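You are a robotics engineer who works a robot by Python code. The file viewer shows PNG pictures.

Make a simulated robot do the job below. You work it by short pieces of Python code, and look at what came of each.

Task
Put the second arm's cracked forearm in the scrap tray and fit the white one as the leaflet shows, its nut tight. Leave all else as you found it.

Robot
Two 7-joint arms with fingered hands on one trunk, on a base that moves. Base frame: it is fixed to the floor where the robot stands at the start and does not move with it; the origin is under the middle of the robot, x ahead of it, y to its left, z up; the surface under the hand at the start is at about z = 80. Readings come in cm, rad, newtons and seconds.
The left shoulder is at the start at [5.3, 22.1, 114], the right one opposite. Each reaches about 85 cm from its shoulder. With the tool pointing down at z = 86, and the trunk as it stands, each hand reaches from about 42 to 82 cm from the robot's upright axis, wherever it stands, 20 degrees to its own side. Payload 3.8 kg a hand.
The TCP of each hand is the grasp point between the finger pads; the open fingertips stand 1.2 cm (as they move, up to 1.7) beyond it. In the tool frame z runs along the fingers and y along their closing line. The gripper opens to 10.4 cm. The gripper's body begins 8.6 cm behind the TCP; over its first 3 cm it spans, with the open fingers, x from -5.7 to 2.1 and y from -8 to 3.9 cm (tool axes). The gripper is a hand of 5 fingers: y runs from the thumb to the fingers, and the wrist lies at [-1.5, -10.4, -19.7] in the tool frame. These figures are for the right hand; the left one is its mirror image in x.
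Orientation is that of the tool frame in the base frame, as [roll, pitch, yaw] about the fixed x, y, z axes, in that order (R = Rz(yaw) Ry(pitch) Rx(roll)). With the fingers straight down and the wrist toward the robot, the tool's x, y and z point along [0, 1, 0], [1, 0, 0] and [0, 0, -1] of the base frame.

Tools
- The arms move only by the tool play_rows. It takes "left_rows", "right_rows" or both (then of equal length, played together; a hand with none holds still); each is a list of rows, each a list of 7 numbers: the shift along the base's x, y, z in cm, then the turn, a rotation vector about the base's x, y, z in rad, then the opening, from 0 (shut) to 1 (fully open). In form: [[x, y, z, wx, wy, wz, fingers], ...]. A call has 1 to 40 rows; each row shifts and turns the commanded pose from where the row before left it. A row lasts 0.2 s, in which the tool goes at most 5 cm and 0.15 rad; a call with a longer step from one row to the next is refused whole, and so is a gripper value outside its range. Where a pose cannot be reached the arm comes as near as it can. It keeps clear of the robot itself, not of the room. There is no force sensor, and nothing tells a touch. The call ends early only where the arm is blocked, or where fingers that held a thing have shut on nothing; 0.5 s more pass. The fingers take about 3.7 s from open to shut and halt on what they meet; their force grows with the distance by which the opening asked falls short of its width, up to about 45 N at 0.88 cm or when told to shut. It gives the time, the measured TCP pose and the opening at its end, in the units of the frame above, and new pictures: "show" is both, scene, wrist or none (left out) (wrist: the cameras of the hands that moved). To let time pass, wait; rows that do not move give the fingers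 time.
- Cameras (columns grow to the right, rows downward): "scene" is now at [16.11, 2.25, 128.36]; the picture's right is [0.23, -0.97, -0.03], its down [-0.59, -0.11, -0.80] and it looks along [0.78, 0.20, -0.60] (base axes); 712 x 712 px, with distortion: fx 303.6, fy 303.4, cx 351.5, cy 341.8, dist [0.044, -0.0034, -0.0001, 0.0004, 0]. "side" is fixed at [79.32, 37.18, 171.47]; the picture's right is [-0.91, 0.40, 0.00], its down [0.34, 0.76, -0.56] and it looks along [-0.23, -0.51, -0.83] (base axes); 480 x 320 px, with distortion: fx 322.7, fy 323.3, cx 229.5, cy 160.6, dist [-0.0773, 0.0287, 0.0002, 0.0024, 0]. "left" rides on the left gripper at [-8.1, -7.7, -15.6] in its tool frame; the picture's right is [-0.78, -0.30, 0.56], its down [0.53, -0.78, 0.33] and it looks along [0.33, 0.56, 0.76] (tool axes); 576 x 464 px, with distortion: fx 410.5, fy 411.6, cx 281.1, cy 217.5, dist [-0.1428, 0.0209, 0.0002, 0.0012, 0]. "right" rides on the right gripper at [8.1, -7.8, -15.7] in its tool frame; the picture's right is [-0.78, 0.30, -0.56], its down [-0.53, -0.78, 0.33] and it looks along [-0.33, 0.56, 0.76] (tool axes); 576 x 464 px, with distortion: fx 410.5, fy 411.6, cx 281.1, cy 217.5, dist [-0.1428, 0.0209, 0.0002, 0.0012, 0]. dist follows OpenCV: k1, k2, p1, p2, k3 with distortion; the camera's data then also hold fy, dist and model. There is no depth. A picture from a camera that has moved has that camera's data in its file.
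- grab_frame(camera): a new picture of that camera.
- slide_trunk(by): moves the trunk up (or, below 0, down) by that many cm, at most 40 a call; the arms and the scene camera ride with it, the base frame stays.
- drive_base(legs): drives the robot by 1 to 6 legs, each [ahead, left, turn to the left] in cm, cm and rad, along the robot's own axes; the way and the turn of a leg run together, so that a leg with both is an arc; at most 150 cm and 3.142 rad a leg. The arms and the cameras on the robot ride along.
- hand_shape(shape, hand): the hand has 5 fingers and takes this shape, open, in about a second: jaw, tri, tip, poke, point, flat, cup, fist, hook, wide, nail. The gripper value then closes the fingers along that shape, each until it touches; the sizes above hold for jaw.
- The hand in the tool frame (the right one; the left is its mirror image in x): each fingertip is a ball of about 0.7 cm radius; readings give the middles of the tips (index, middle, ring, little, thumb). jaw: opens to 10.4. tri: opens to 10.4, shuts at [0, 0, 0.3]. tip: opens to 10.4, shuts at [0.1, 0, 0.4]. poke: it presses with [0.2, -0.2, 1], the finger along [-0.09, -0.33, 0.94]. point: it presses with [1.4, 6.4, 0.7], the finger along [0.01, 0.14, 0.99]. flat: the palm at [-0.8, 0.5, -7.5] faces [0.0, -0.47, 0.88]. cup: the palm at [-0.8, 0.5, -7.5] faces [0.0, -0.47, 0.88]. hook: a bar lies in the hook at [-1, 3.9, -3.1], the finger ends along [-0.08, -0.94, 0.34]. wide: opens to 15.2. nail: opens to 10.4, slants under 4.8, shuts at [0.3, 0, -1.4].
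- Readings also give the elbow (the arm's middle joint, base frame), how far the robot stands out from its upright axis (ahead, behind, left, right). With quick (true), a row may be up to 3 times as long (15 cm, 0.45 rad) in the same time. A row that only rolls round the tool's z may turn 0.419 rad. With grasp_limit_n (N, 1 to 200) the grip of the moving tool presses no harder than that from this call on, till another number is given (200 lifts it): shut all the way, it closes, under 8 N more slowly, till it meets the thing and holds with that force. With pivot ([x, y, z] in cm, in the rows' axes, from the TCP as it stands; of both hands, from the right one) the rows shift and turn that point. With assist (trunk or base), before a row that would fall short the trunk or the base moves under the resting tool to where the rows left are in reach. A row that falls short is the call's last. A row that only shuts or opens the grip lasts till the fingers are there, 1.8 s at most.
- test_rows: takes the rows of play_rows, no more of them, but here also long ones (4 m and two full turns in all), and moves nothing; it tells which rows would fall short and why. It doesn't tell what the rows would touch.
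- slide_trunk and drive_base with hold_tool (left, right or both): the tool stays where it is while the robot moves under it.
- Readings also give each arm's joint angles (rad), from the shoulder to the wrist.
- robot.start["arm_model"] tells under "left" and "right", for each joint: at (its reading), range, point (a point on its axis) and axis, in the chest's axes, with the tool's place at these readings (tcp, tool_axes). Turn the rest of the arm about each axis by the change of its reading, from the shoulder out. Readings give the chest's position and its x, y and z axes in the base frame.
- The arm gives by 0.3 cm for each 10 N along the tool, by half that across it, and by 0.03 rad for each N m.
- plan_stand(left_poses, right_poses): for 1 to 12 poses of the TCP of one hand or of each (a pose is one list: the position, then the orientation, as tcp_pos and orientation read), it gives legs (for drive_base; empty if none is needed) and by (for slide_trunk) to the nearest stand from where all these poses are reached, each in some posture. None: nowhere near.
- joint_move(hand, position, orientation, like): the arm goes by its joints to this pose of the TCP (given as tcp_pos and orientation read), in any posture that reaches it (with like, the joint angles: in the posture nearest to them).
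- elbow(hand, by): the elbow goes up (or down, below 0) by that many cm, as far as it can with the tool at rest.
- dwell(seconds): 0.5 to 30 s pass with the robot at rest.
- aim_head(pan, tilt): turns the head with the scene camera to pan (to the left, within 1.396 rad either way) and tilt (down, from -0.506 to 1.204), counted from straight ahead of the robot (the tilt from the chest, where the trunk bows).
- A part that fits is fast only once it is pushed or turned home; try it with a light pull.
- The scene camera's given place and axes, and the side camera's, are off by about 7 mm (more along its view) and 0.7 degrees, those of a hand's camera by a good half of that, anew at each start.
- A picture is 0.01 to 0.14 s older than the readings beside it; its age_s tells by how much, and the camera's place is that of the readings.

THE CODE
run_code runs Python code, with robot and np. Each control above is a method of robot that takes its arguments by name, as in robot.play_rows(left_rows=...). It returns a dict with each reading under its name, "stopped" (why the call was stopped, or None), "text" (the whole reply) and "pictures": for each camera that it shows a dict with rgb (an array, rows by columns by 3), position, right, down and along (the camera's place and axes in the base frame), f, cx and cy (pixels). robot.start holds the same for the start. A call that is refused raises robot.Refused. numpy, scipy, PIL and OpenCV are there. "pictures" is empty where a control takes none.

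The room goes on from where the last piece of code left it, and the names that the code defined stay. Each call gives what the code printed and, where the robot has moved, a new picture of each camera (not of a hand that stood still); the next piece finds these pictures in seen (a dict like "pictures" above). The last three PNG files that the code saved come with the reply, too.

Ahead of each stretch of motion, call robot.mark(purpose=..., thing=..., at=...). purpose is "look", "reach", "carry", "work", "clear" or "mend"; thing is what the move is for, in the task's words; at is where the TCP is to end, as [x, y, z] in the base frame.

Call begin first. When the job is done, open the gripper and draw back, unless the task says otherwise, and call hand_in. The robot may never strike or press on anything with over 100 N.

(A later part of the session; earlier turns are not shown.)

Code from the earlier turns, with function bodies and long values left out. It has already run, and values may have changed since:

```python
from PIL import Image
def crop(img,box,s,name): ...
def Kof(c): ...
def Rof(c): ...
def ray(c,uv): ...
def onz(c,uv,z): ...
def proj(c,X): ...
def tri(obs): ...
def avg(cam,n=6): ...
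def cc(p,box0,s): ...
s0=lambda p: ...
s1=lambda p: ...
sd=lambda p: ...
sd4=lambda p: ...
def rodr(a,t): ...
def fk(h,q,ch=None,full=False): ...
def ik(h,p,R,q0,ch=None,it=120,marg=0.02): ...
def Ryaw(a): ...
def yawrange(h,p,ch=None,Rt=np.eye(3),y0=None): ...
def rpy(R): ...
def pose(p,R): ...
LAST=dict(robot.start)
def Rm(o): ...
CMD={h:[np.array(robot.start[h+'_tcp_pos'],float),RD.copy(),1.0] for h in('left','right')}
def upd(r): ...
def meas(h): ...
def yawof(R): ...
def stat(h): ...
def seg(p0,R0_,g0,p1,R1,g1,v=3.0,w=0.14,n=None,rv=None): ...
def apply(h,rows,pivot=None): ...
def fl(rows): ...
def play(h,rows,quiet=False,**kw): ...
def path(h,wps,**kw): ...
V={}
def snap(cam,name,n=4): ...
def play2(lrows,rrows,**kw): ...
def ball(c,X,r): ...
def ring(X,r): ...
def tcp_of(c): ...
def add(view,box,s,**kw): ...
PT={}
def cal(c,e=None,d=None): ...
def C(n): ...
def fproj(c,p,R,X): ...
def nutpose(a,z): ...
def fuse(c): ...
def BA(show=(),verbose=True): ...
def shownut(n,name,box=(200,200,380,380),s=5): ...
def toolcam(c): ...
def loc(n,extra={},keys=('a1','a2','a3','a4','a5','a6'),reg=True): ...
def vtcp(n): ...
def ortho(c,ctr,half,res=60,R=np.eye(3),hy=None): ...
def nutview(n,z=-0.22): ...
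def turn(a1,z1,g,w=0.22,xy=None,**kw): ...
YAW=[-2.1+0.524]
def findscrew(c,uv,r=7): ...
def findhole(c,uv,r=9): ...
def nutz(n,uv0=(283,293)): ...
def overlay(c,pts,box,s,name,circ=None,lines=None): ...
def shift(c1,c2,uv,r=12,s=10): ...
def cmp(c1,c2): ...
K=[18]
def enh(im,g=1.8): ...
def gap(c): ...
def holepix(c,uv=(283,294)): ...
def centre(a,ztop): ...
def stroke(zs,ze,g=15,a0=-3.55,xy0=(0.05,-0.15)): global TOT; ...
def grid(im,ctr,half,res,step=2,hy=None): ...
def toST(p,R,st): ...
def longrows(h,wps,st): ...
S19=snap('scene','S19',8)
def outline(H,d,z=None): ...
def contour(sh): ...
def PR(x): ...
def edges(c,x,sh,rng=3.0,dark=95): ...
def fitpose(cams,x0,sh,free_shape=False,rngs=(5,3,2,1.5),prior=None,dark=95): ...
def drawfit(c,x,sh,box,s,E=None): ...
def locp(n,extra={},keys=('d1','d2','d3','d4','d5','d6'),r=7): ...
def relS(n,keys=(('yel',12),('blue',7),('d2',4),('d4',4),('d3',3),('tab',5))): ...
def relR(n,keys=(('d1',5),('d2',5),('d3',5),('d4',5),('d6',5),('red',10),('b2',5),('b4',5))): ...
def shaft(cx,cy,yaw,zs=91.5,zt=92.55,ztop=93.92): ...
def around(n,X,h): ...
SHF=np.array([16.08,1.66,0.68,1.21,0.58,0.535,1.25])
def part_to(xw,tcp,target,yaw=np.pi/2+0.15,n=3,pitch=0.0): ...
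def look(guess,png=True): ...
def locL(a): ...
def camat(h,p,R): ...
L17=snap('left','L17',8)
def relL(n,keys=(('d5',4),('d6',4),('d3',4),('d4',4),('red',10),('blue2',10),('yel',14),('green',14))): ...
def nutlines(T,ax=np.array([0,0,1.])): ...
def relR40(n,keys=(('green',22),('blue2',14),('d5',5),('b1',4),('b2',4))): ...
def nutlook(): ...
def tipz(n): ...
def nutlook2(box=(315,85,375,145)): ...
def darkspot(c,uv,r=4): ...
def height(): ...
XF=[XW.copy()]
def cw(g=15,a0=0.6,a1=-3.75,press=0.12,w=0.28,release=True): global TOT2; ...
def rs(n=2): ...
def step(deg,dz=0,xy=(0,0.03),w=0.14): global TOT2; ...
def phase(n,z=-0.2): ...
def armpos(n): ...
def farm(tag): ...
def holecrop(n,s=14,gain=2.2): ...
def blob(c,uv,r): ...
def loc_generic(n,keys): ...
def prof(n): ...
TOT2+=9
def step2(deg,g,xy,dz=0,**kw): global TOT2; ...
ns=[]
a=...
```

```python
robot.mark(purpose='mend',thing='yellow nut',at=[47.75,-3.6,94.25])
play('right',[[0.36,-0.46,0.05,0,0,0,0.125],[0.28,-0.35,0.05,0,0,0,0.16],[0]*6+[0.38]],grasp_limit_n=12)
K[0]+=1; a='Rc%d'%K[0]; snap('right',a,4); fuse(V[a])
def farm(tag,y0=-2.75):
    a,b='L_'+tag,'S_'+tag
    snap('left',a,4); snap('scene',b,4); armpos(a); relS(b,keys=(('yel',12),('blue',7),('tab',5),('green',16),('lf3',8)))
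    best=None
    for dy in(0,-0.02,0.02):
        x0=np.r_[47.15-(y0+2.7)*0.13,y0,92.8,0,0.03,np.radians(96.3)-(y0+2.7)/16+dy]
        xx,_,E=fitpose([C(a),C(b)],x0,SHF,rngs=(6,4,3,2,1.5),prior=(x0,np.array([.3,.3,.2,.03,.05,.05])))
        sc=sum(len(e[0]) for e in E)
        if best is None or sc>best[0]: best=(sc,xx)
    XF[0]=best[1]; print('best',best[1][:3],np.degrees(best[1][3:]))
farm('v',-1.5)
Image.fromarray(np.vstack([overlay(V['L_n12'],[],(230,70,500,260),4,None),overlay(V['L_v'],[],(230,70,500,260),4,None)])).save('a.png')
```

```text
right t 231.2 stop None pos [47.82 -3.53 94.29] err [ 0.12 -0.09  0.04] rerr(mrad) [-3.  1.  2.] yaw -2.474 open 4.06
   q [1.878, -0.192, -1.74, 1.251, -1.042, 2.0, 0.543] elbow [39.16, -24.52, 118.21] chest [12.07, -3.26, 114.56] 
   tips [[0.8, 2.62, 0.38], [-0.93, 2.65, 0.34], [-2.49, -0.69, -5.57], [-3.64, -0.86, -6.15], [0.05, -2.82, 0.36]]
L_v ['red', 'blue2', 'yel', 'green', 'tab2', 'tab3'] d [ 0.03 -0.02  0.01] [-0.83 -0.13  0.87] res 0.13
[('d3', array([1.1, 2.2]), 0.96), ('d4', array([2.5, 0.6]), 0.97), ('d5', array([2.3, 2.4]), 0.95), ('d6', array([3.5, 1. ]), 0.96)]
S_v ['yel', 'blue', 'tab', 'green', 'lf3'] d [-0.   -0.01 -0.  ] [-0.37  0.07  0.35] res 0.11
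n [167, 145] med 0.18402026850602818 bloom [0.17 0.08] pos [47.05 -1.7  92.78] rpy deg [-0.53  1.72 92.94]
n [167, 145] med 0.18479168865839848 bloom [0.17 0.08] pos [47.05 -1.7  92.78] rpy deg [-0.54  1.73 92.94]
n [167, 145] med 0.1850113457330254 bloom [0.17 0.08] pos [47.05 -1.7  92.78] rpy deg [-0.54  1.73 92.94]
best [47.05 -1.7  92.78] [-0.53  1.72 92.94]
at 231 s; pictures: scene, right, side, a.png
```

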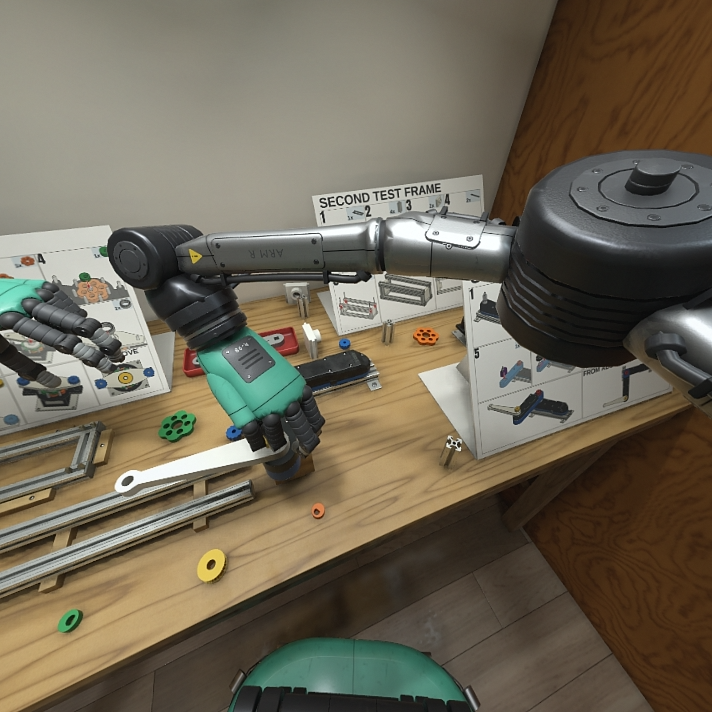

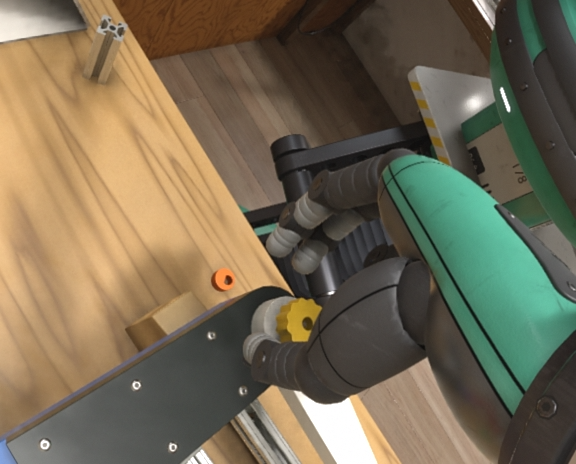

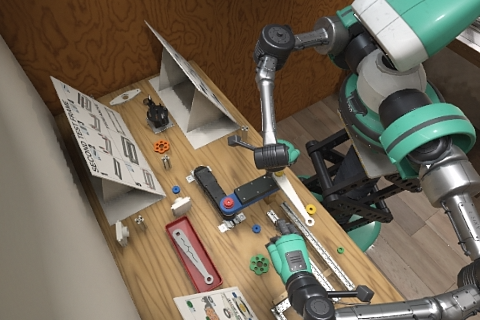

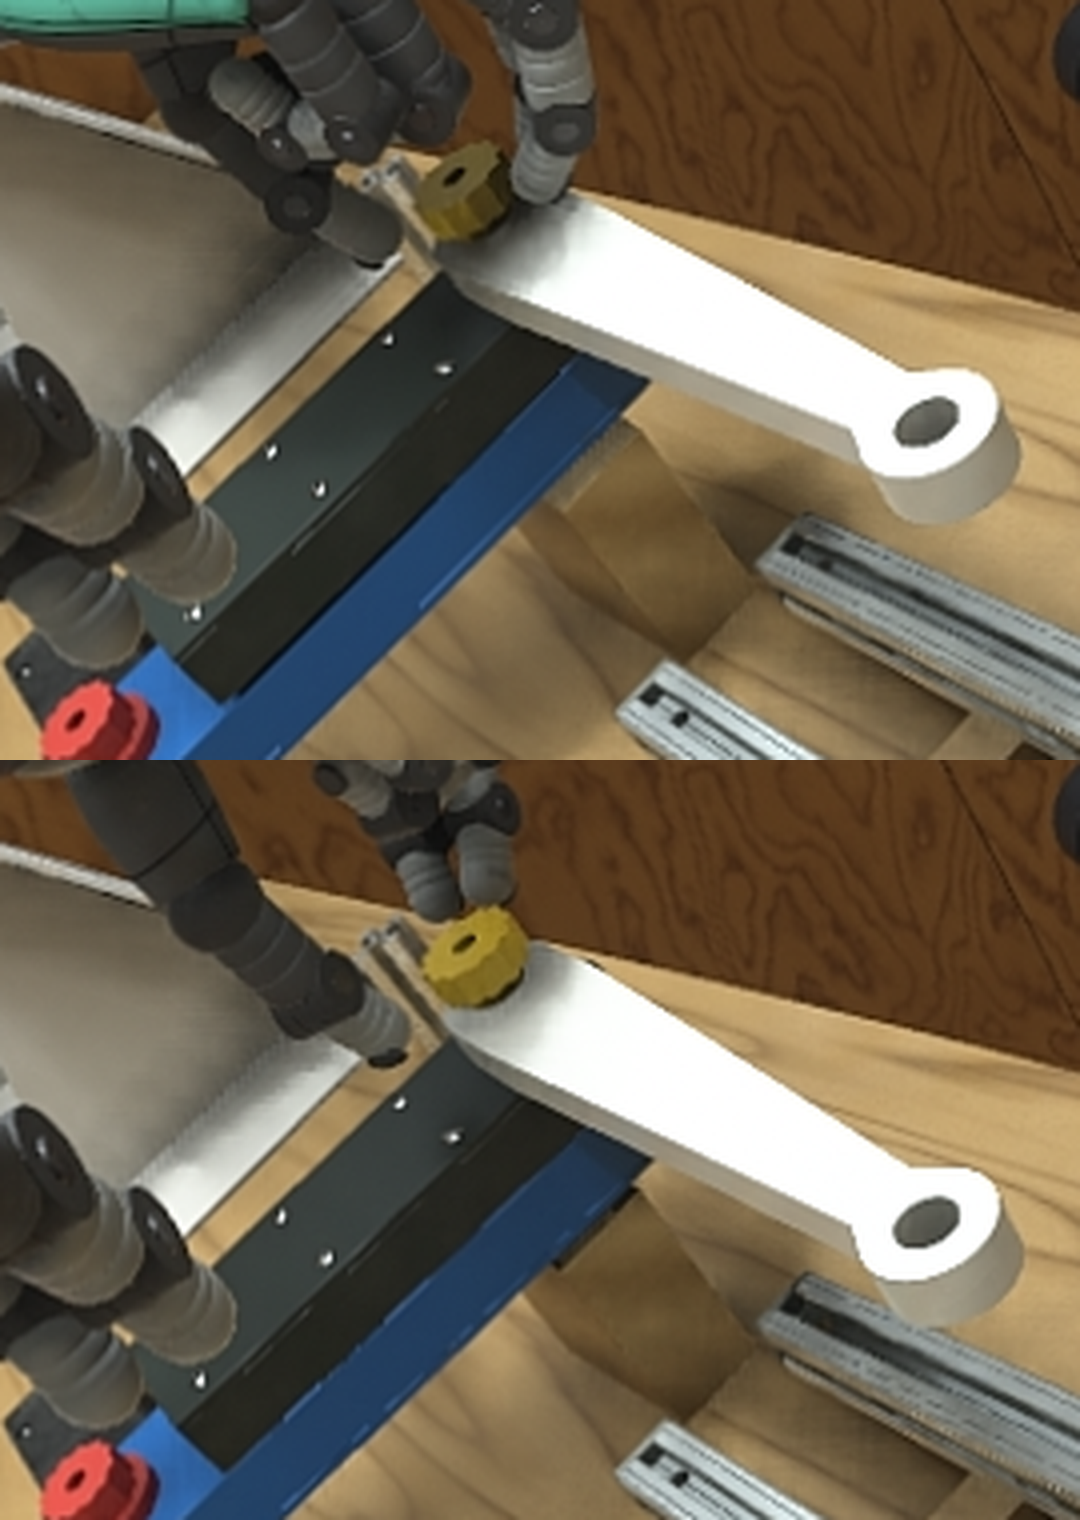

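```python
robot.mark(purpose='mend',thing='upper arm',at=[47.1,-2.7,94.15])
a1=np.radians(-110); p0=CMD['right'][0]; dp=np.array([46.96,-1.55,94.25])-p0; dA=a1-YAW[0]
rows=[[*(dp*f),0,0,dA/5,g] for f,g in zip((0.3,0.3,0.25,0.15,0),(0.38,0.38,0.38,0.36,0.33))]
play('right',rows,quiet=True); YAW[0]=a1
a,_=rs(6); print(tcp_of(V[a])[0],CMD['right'][0],prof(a)); d=centre(a,94.33); print(d)
if np.linalg.norm(d)<0.25:
    play('right',[[0]*6+[0.0]],grasp_limit_n=12)
    t=np.array(LAST['right_fingertips'])
    if abs(t[0,1]-t[1,1])<0.4 and abs(t[4,0])<0.25:
        play('right',[[0.025,-0.25,0,0,0,0.007,0]]*4); YAW[0]+=0.028
    b,_=rs(8); print(tcp_of(V[b])[0],CMD['right'][0],prof(b))
    farm('w')
    Image.fromarray(np.hstack([overlay(V[n],[],(210,220,350,360),4,None) for n in(a,b,'Rc70')])).save('a.png')
```

```text
Rc75 hole [281.42 292.89] [11.4 14. ] phase 5.6 yaw -109.7 world 15.9 amp 8.9
[47.12 -1.49 94.21] [46.96 -1.55 94.25] (np.float64(-1.0480905272106487), np.float64(37.8462195968628))
  nut in tool [ 0.02 -0.01 -0.12] corr [0.02 0.01 0.  ] [11.4 14. ]
[0. 0.]
right t 234.3 stop None pos [47.06 -1.55 94.11] err [ 0.1   0.   -0.14] rerr(mrad) [-4. -3.  1.] yaw -1.919 open 1.83
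   q [1.943, -0.278, -1.763, 1.365, -1.23, 2.016, 0.127] elbow [38.92, -22.1, 119.78] chest [11.98, -3.26, 114.59] 
   tips [[0.96, 1.61, 0.43], [-0.93, 1.65, 0.41], [-2.41, -0.68, -6.03], [-3.61, -0.79, -6.7], [-0.07, -1.74, 0.28]]
right t 235.4 stop None pos [47.22 -2.58 94.21] err [ 0.16 -0.03 -0.04] rerr(mrad) [-0. -2. -1.] yaw -1.893 open 1.84
   q [1.95, -0.241, -1.765, 1.408, -1.243, 2.011, 0.105] elbow [39.07, -23.32, 119.88] chest [12.0, -3.25, 114.59] 
   tips [[0.9, 1.67, 0.37], [-0.93, 1.65, 0.41], [-2.49, -0.41, -6.64], [-3.69, -0.47, -7.16], [-0.07, -1.74, 0.28]]
Rc76 hole [282.24 292.16] [11.5 13.8] phase 7.2 yaw -108.4 world 18.8 amp 13.0
[47.18 -2.58 94.26] [47.06 -2.55 94.25] (np.float64(-0.7918365639954923), np.float64(53.29205288887024))
L_w ['red', 'blue2', 'yel', 'green', 'tab2', 'tab3'] d [ 0.02 -0.02  0.01] [-0.8  -0.27  0.95] res 0.17
[('d3', array([-0.6, -0.2]), 0.96), ('d4', array([-0.4, -0.5]), 0.96), ('d5', array([-0.9, -0.6]), 0.94), ('d6', array([-0.7, -0.4]), 0.93)]
S_w ['yel', 'blue', 'tab', 'green'] d [ 0.   -0.   -0.01] [-0.23  0.12  0.4 ] res 0.14
n [147, 116] med 0.16715775112302106 bloom [0.09 0.07] pos [47.11 -2.77 92.84] rpy deg [ 0.29  1.9  96.46]
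n [147, 116] med 0.16477521004597526 bloom [0.09 0.07] pos [47.11 -2.77 92.84] rpy deg [ 0.3   1.9  96.46]
n [147, 116] med 0.168206777565616 bloom [0.09 0.07] pos [47.11 -2.77 92.84] rpy deg [ 0.29  1.9  96.46]
best [47.11 -2.77 92.84] [ 0.29  1.9  96.46]
at 235 s; pictures: scene, right, side, a.png
```

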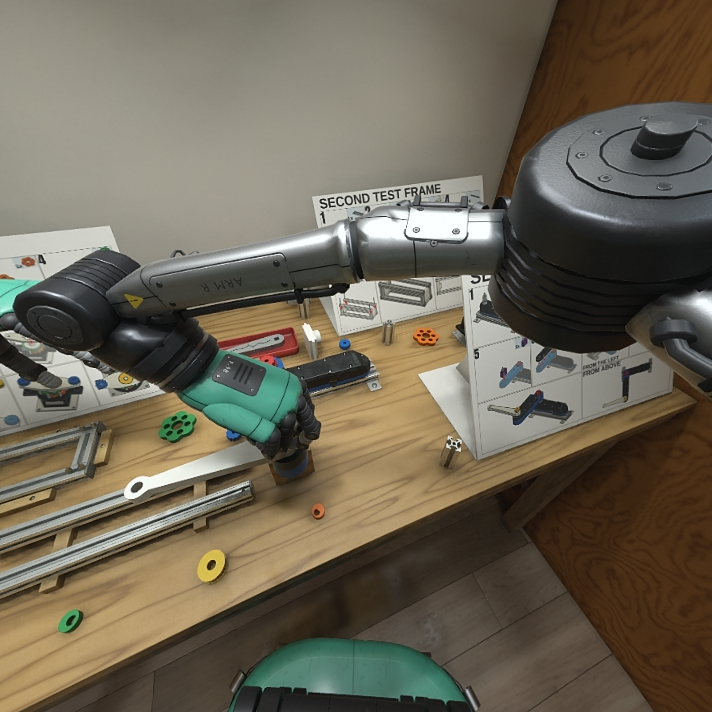

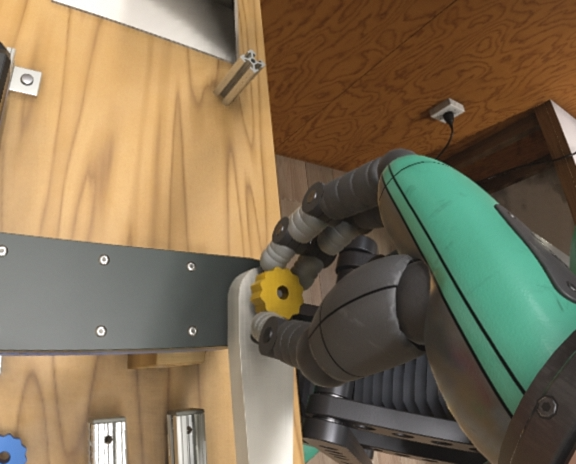

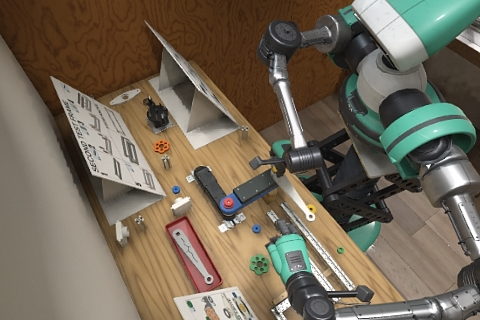

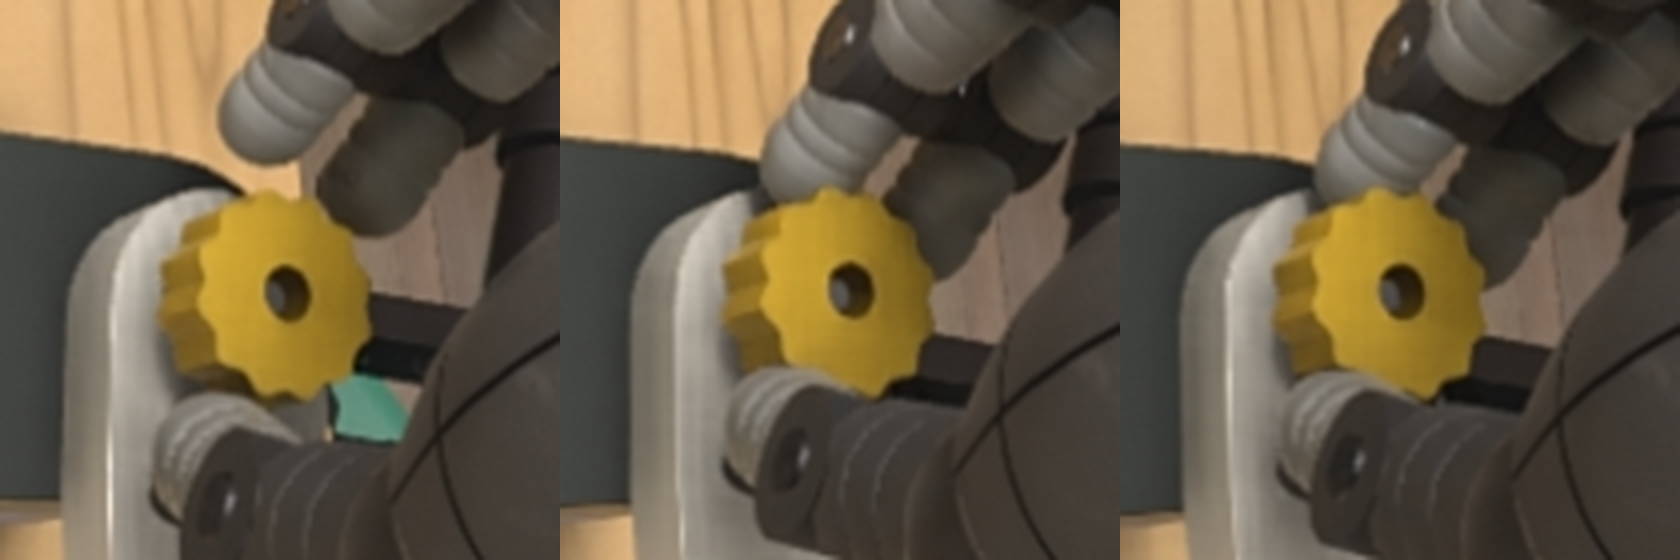

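```python
robot.mark(purpose='clear',thing='yellow nut',at=[44,-15,104])
rows=[[0]*6+[0.33]]
p,R,g=CMD['right']; CMD['right'][2]=0.33
rows+=path('right',[(p+[0,0,3.5],None,0.45,dict(v=1.4)),([44,-15,104],Ryaw(-0.7),1.0)],v=2.5)
CMD['right'][2]=g
print(len(rows)); tr=robot.test_rows(right_rows=fl(rows)); print(tr['text'][:400])
play('right',rows)
farm('x'); snap('right','R_x',4); snap('side','D_x',6); snap('scene','S_x2',6)
Image.fromarray(np.vstack([overlay(V['L17'],[],(230,70,500,260),4,None),overlay(V['L_x'],[],(230,70,500,260),4,None)])).save('a.png')
overlay(V['S_x'],[],(100,290,420,540),4,'b.png');
```

```text
13
every row is in reach
right fingertips at the last pose, as now bent (base frame): [[45.9, -15.4, 103.5], [44.8, -16.8, 103.5], [42.2, -16.7, 110.5], [41.3, -17.6, 111.0], [42.8, -14.0, 103.6]]
right t 239.7 stop None pos [ 44.18 -14.8  103.94] err [ 0.18  0.2  -0.06] rerr(mrad) [ 2. -2.  2.] yaw -0.698 open 9.84
   q [2.428, 0.443, -1.758, 2.288, -1.522, 1.651, -0.944] elbow [28.55, -40.45, 131.51] chest [12.17, -3.2, 114.62] 
   tips [[0.97, 5.81, 0.24], [-0.87, 5.92, 0.46], [-2.46, -0.71, -5.67], [-3.57, -0.84, -6.2], [-0.04, -6.04, 0.22]]
L_x ['red', 'blue2', 'yel', 'green', 'tab2', 'tab3'] d [ 0.02 -0.02  0.02] [-1.01 -0.19  0.88] res 0.13
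[('d3', array([-0.7, -0.4]), 0.97), ('d4', array([-0.1, -0.2]), 0.98), ('d5', array([-0.8, -0.4]), 0.94), ('d6', array([-0.4, -0. ]), 0.97)]
S_x ['yel', 'green', 'lf3'] d [ 0.01 -0.01 -0.01] [-0.28  0.07  0.54] res 0.11
n [180, 168] med 0.21523048235928857 bloom [0.07 0.09] pos [47.15 -2.78 92.81] rpy deg [ 0.52  1.61 96.59]
n [180, 168] med 0.21822303068343188 bloom [0.07 0.09] pos [47.15 -2.78 92.81] rpy deg [ 0.52  1.61 96.59]
n [180, 168] med 0.2166930365749923 bloom [0.07 0.09] pos [47.15 -2.78 92.81] rpy deg [ 0.52  1.61 96.59]
best [47.15 -2.78 92.81] [ 0.52  1.61 96.59]
at 240 s; pictures: scene, right, side, a.png, b.png
```

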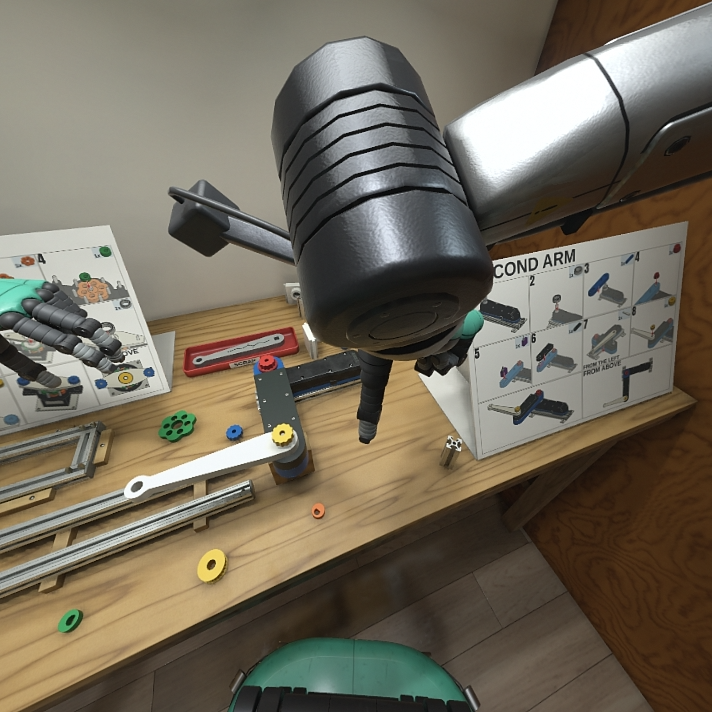

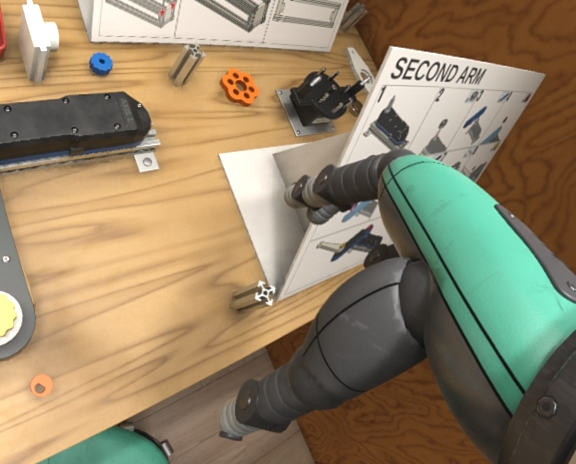

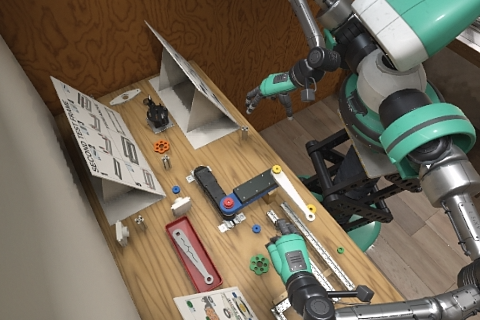

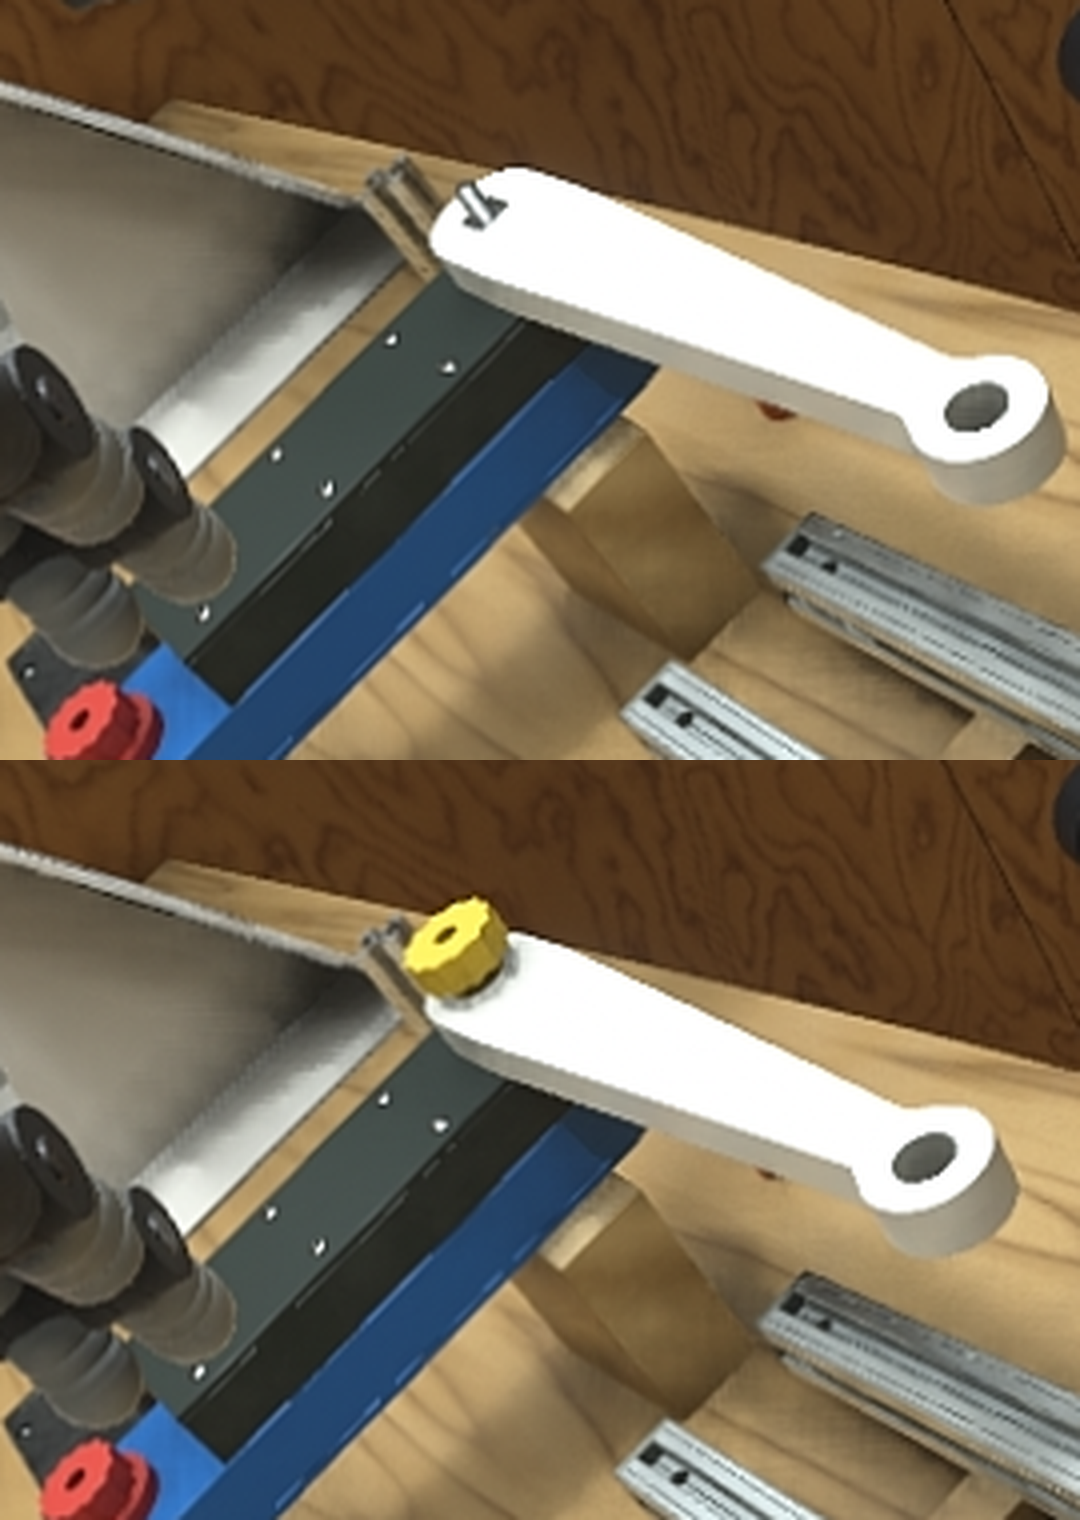

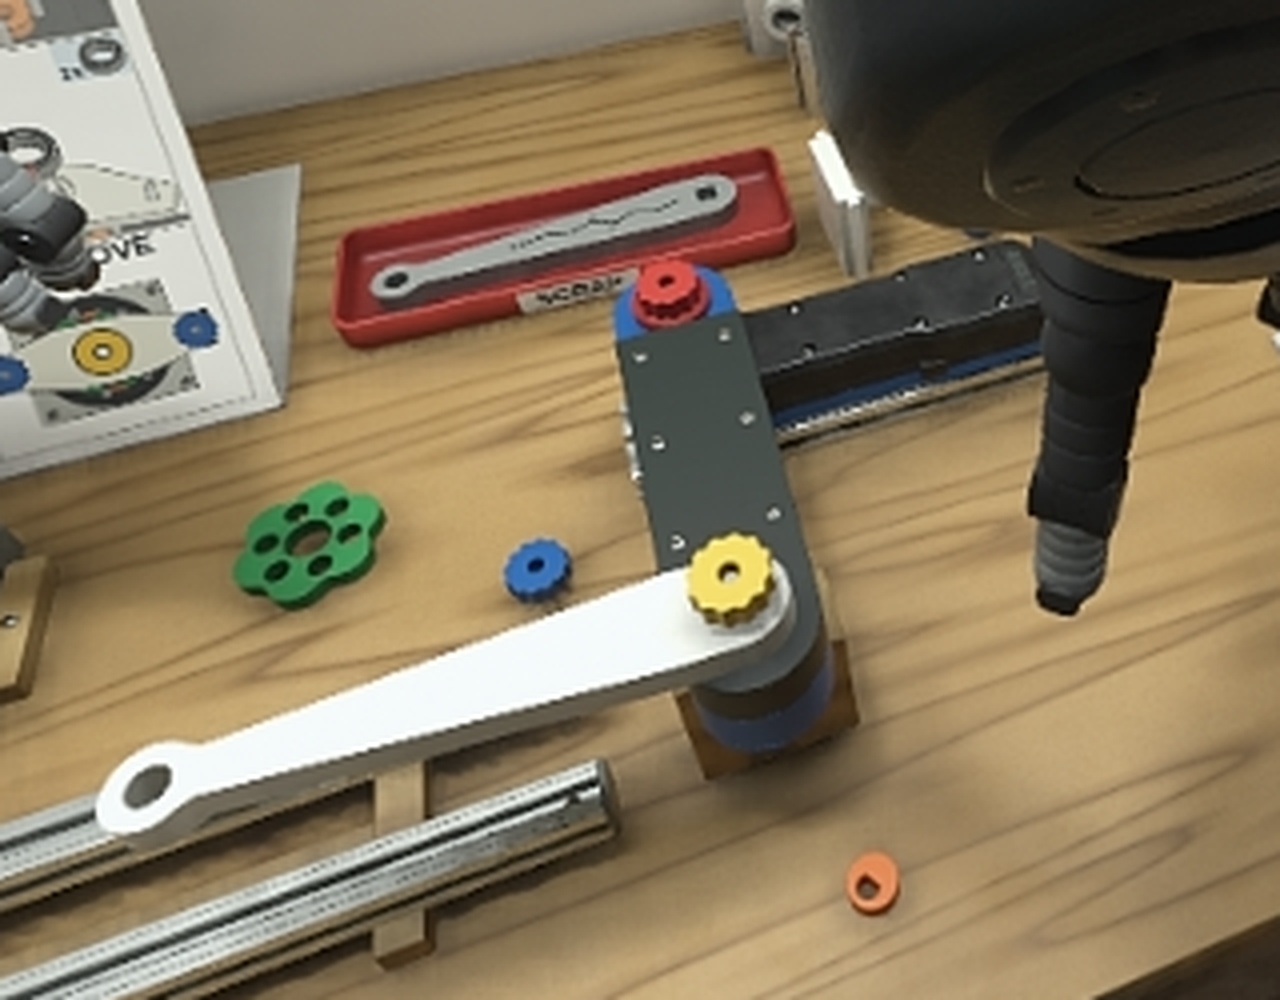

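```python
relS('S_x',keys=(('yel',12),('green',16),('lf3',8),('red',6),('blue2',7)))
cl,cs=C('L_x'),C('S_x')
g=np.array([47.15,-2.75,94.33])
ua=darkspot(V['L_x'],proj(cl,g),3); ub=blob(V['S_x'],proj(cs,g),4)
print('nut',tri([(cl,ua),(cs,ub)]),tri([(cl,ua),(cs,np.array([282.1,432.7]))]))
for k in ('d1','d3','d4','d5','d6'):
    s,m=shift(L17,V['L_x'],proj(C('L17'),PT[k]),4,8); ul=s+proj(C('L17'),PT[k])
    s2,m2=shift(S19,V['S_x'],proj(C('S19'),PT[k]),3,5); us=s2+proj(C('S19'),PT[k])
    X,e=tri([(cl,ul),(cs,us)]); print(k,X-PT[k],round(m,2),round(m2,2))
A=V['SD']['rgb']; B=V['D_x']['rgb']
Image.fromarray(np.vstack([A,B])).resize((1200,1600),Image.LANCZOS).save('a.png')
Image.fromarray(np.hstack([V['S2']['rgb'],V['S_x2']['rgb']])).save('b.png')
```

```text
S_x ['yel', 'green', 'lf3', 'red', 'blue2'] d [ 0.   -0.01 -0.01] [-0.37  0.05  0.58] res 0.13
nut (array([47.17, -2.73, 94.37]), [array([-0.4,  0.1]), array([-0.1,  0.4])]) (array([47.13, -2.8 , 94.32]), [array([-0.1,  0. ]), array([-0. ,  0.1])])
d1 [ 0.   -0.07  0.02] 0.94 0.95
d3 [ 0.01 -0.09  0.02] 0.97 0.91
d4 [ 0.01 -0.09 -0.  ] 0.98 0.92
d5 [ 0.02 -0.11  0.03] 0.94 0.84
d6 [ 0.04 -0.13 -0.02] 0.97 0.9
at 240 s; pictures: a.png, b.png
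```

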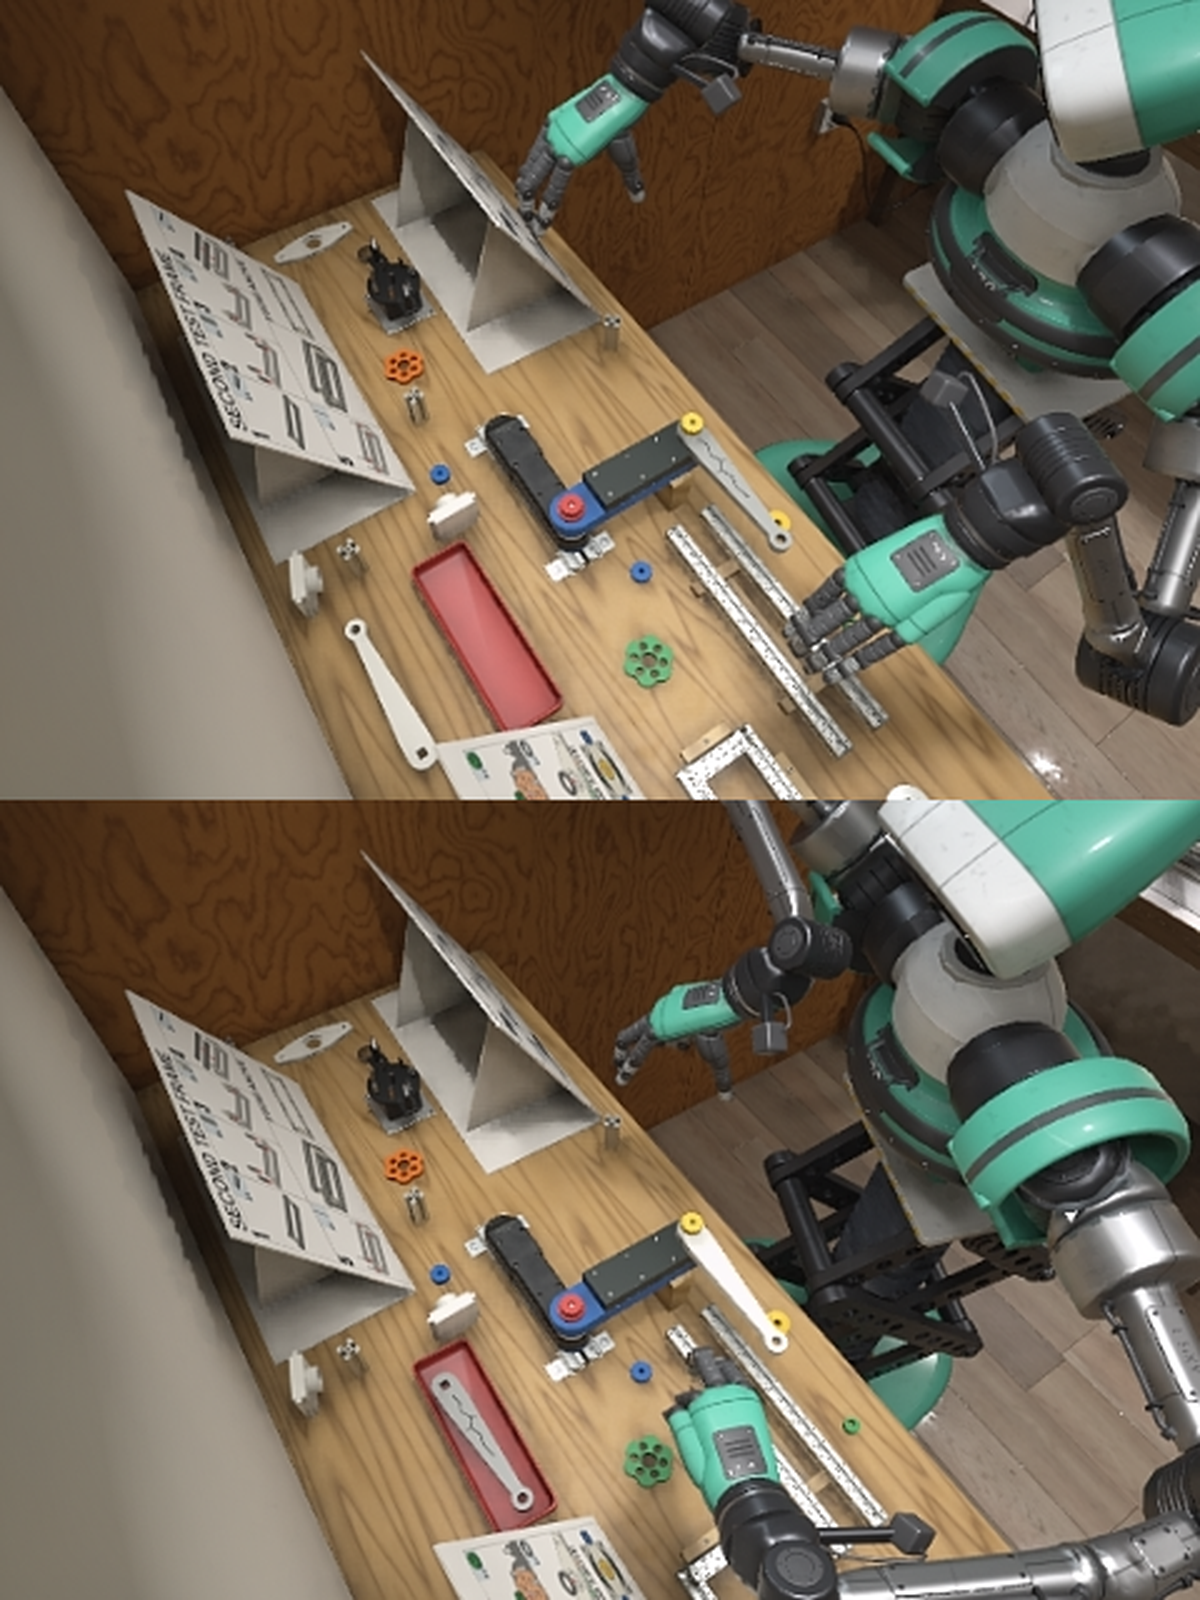

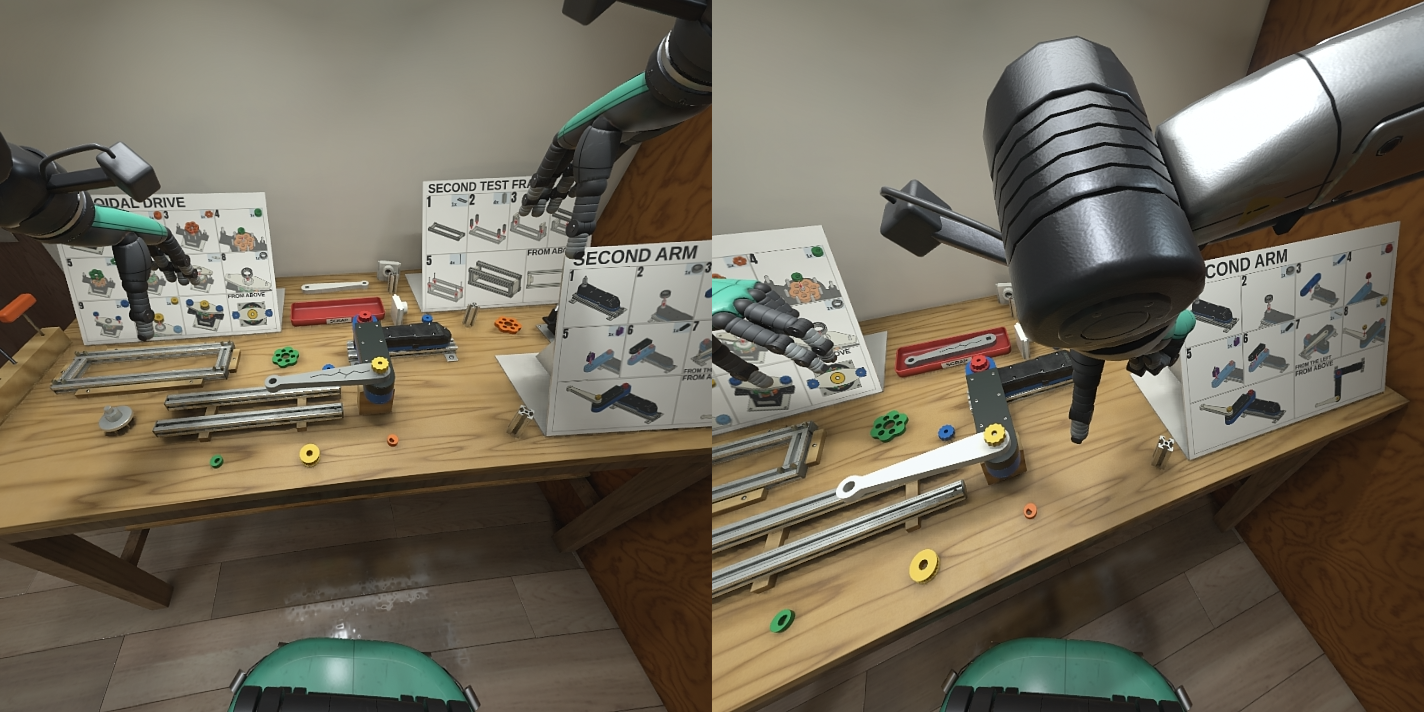

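Request:
hand_in()

```text
Handed in.
```

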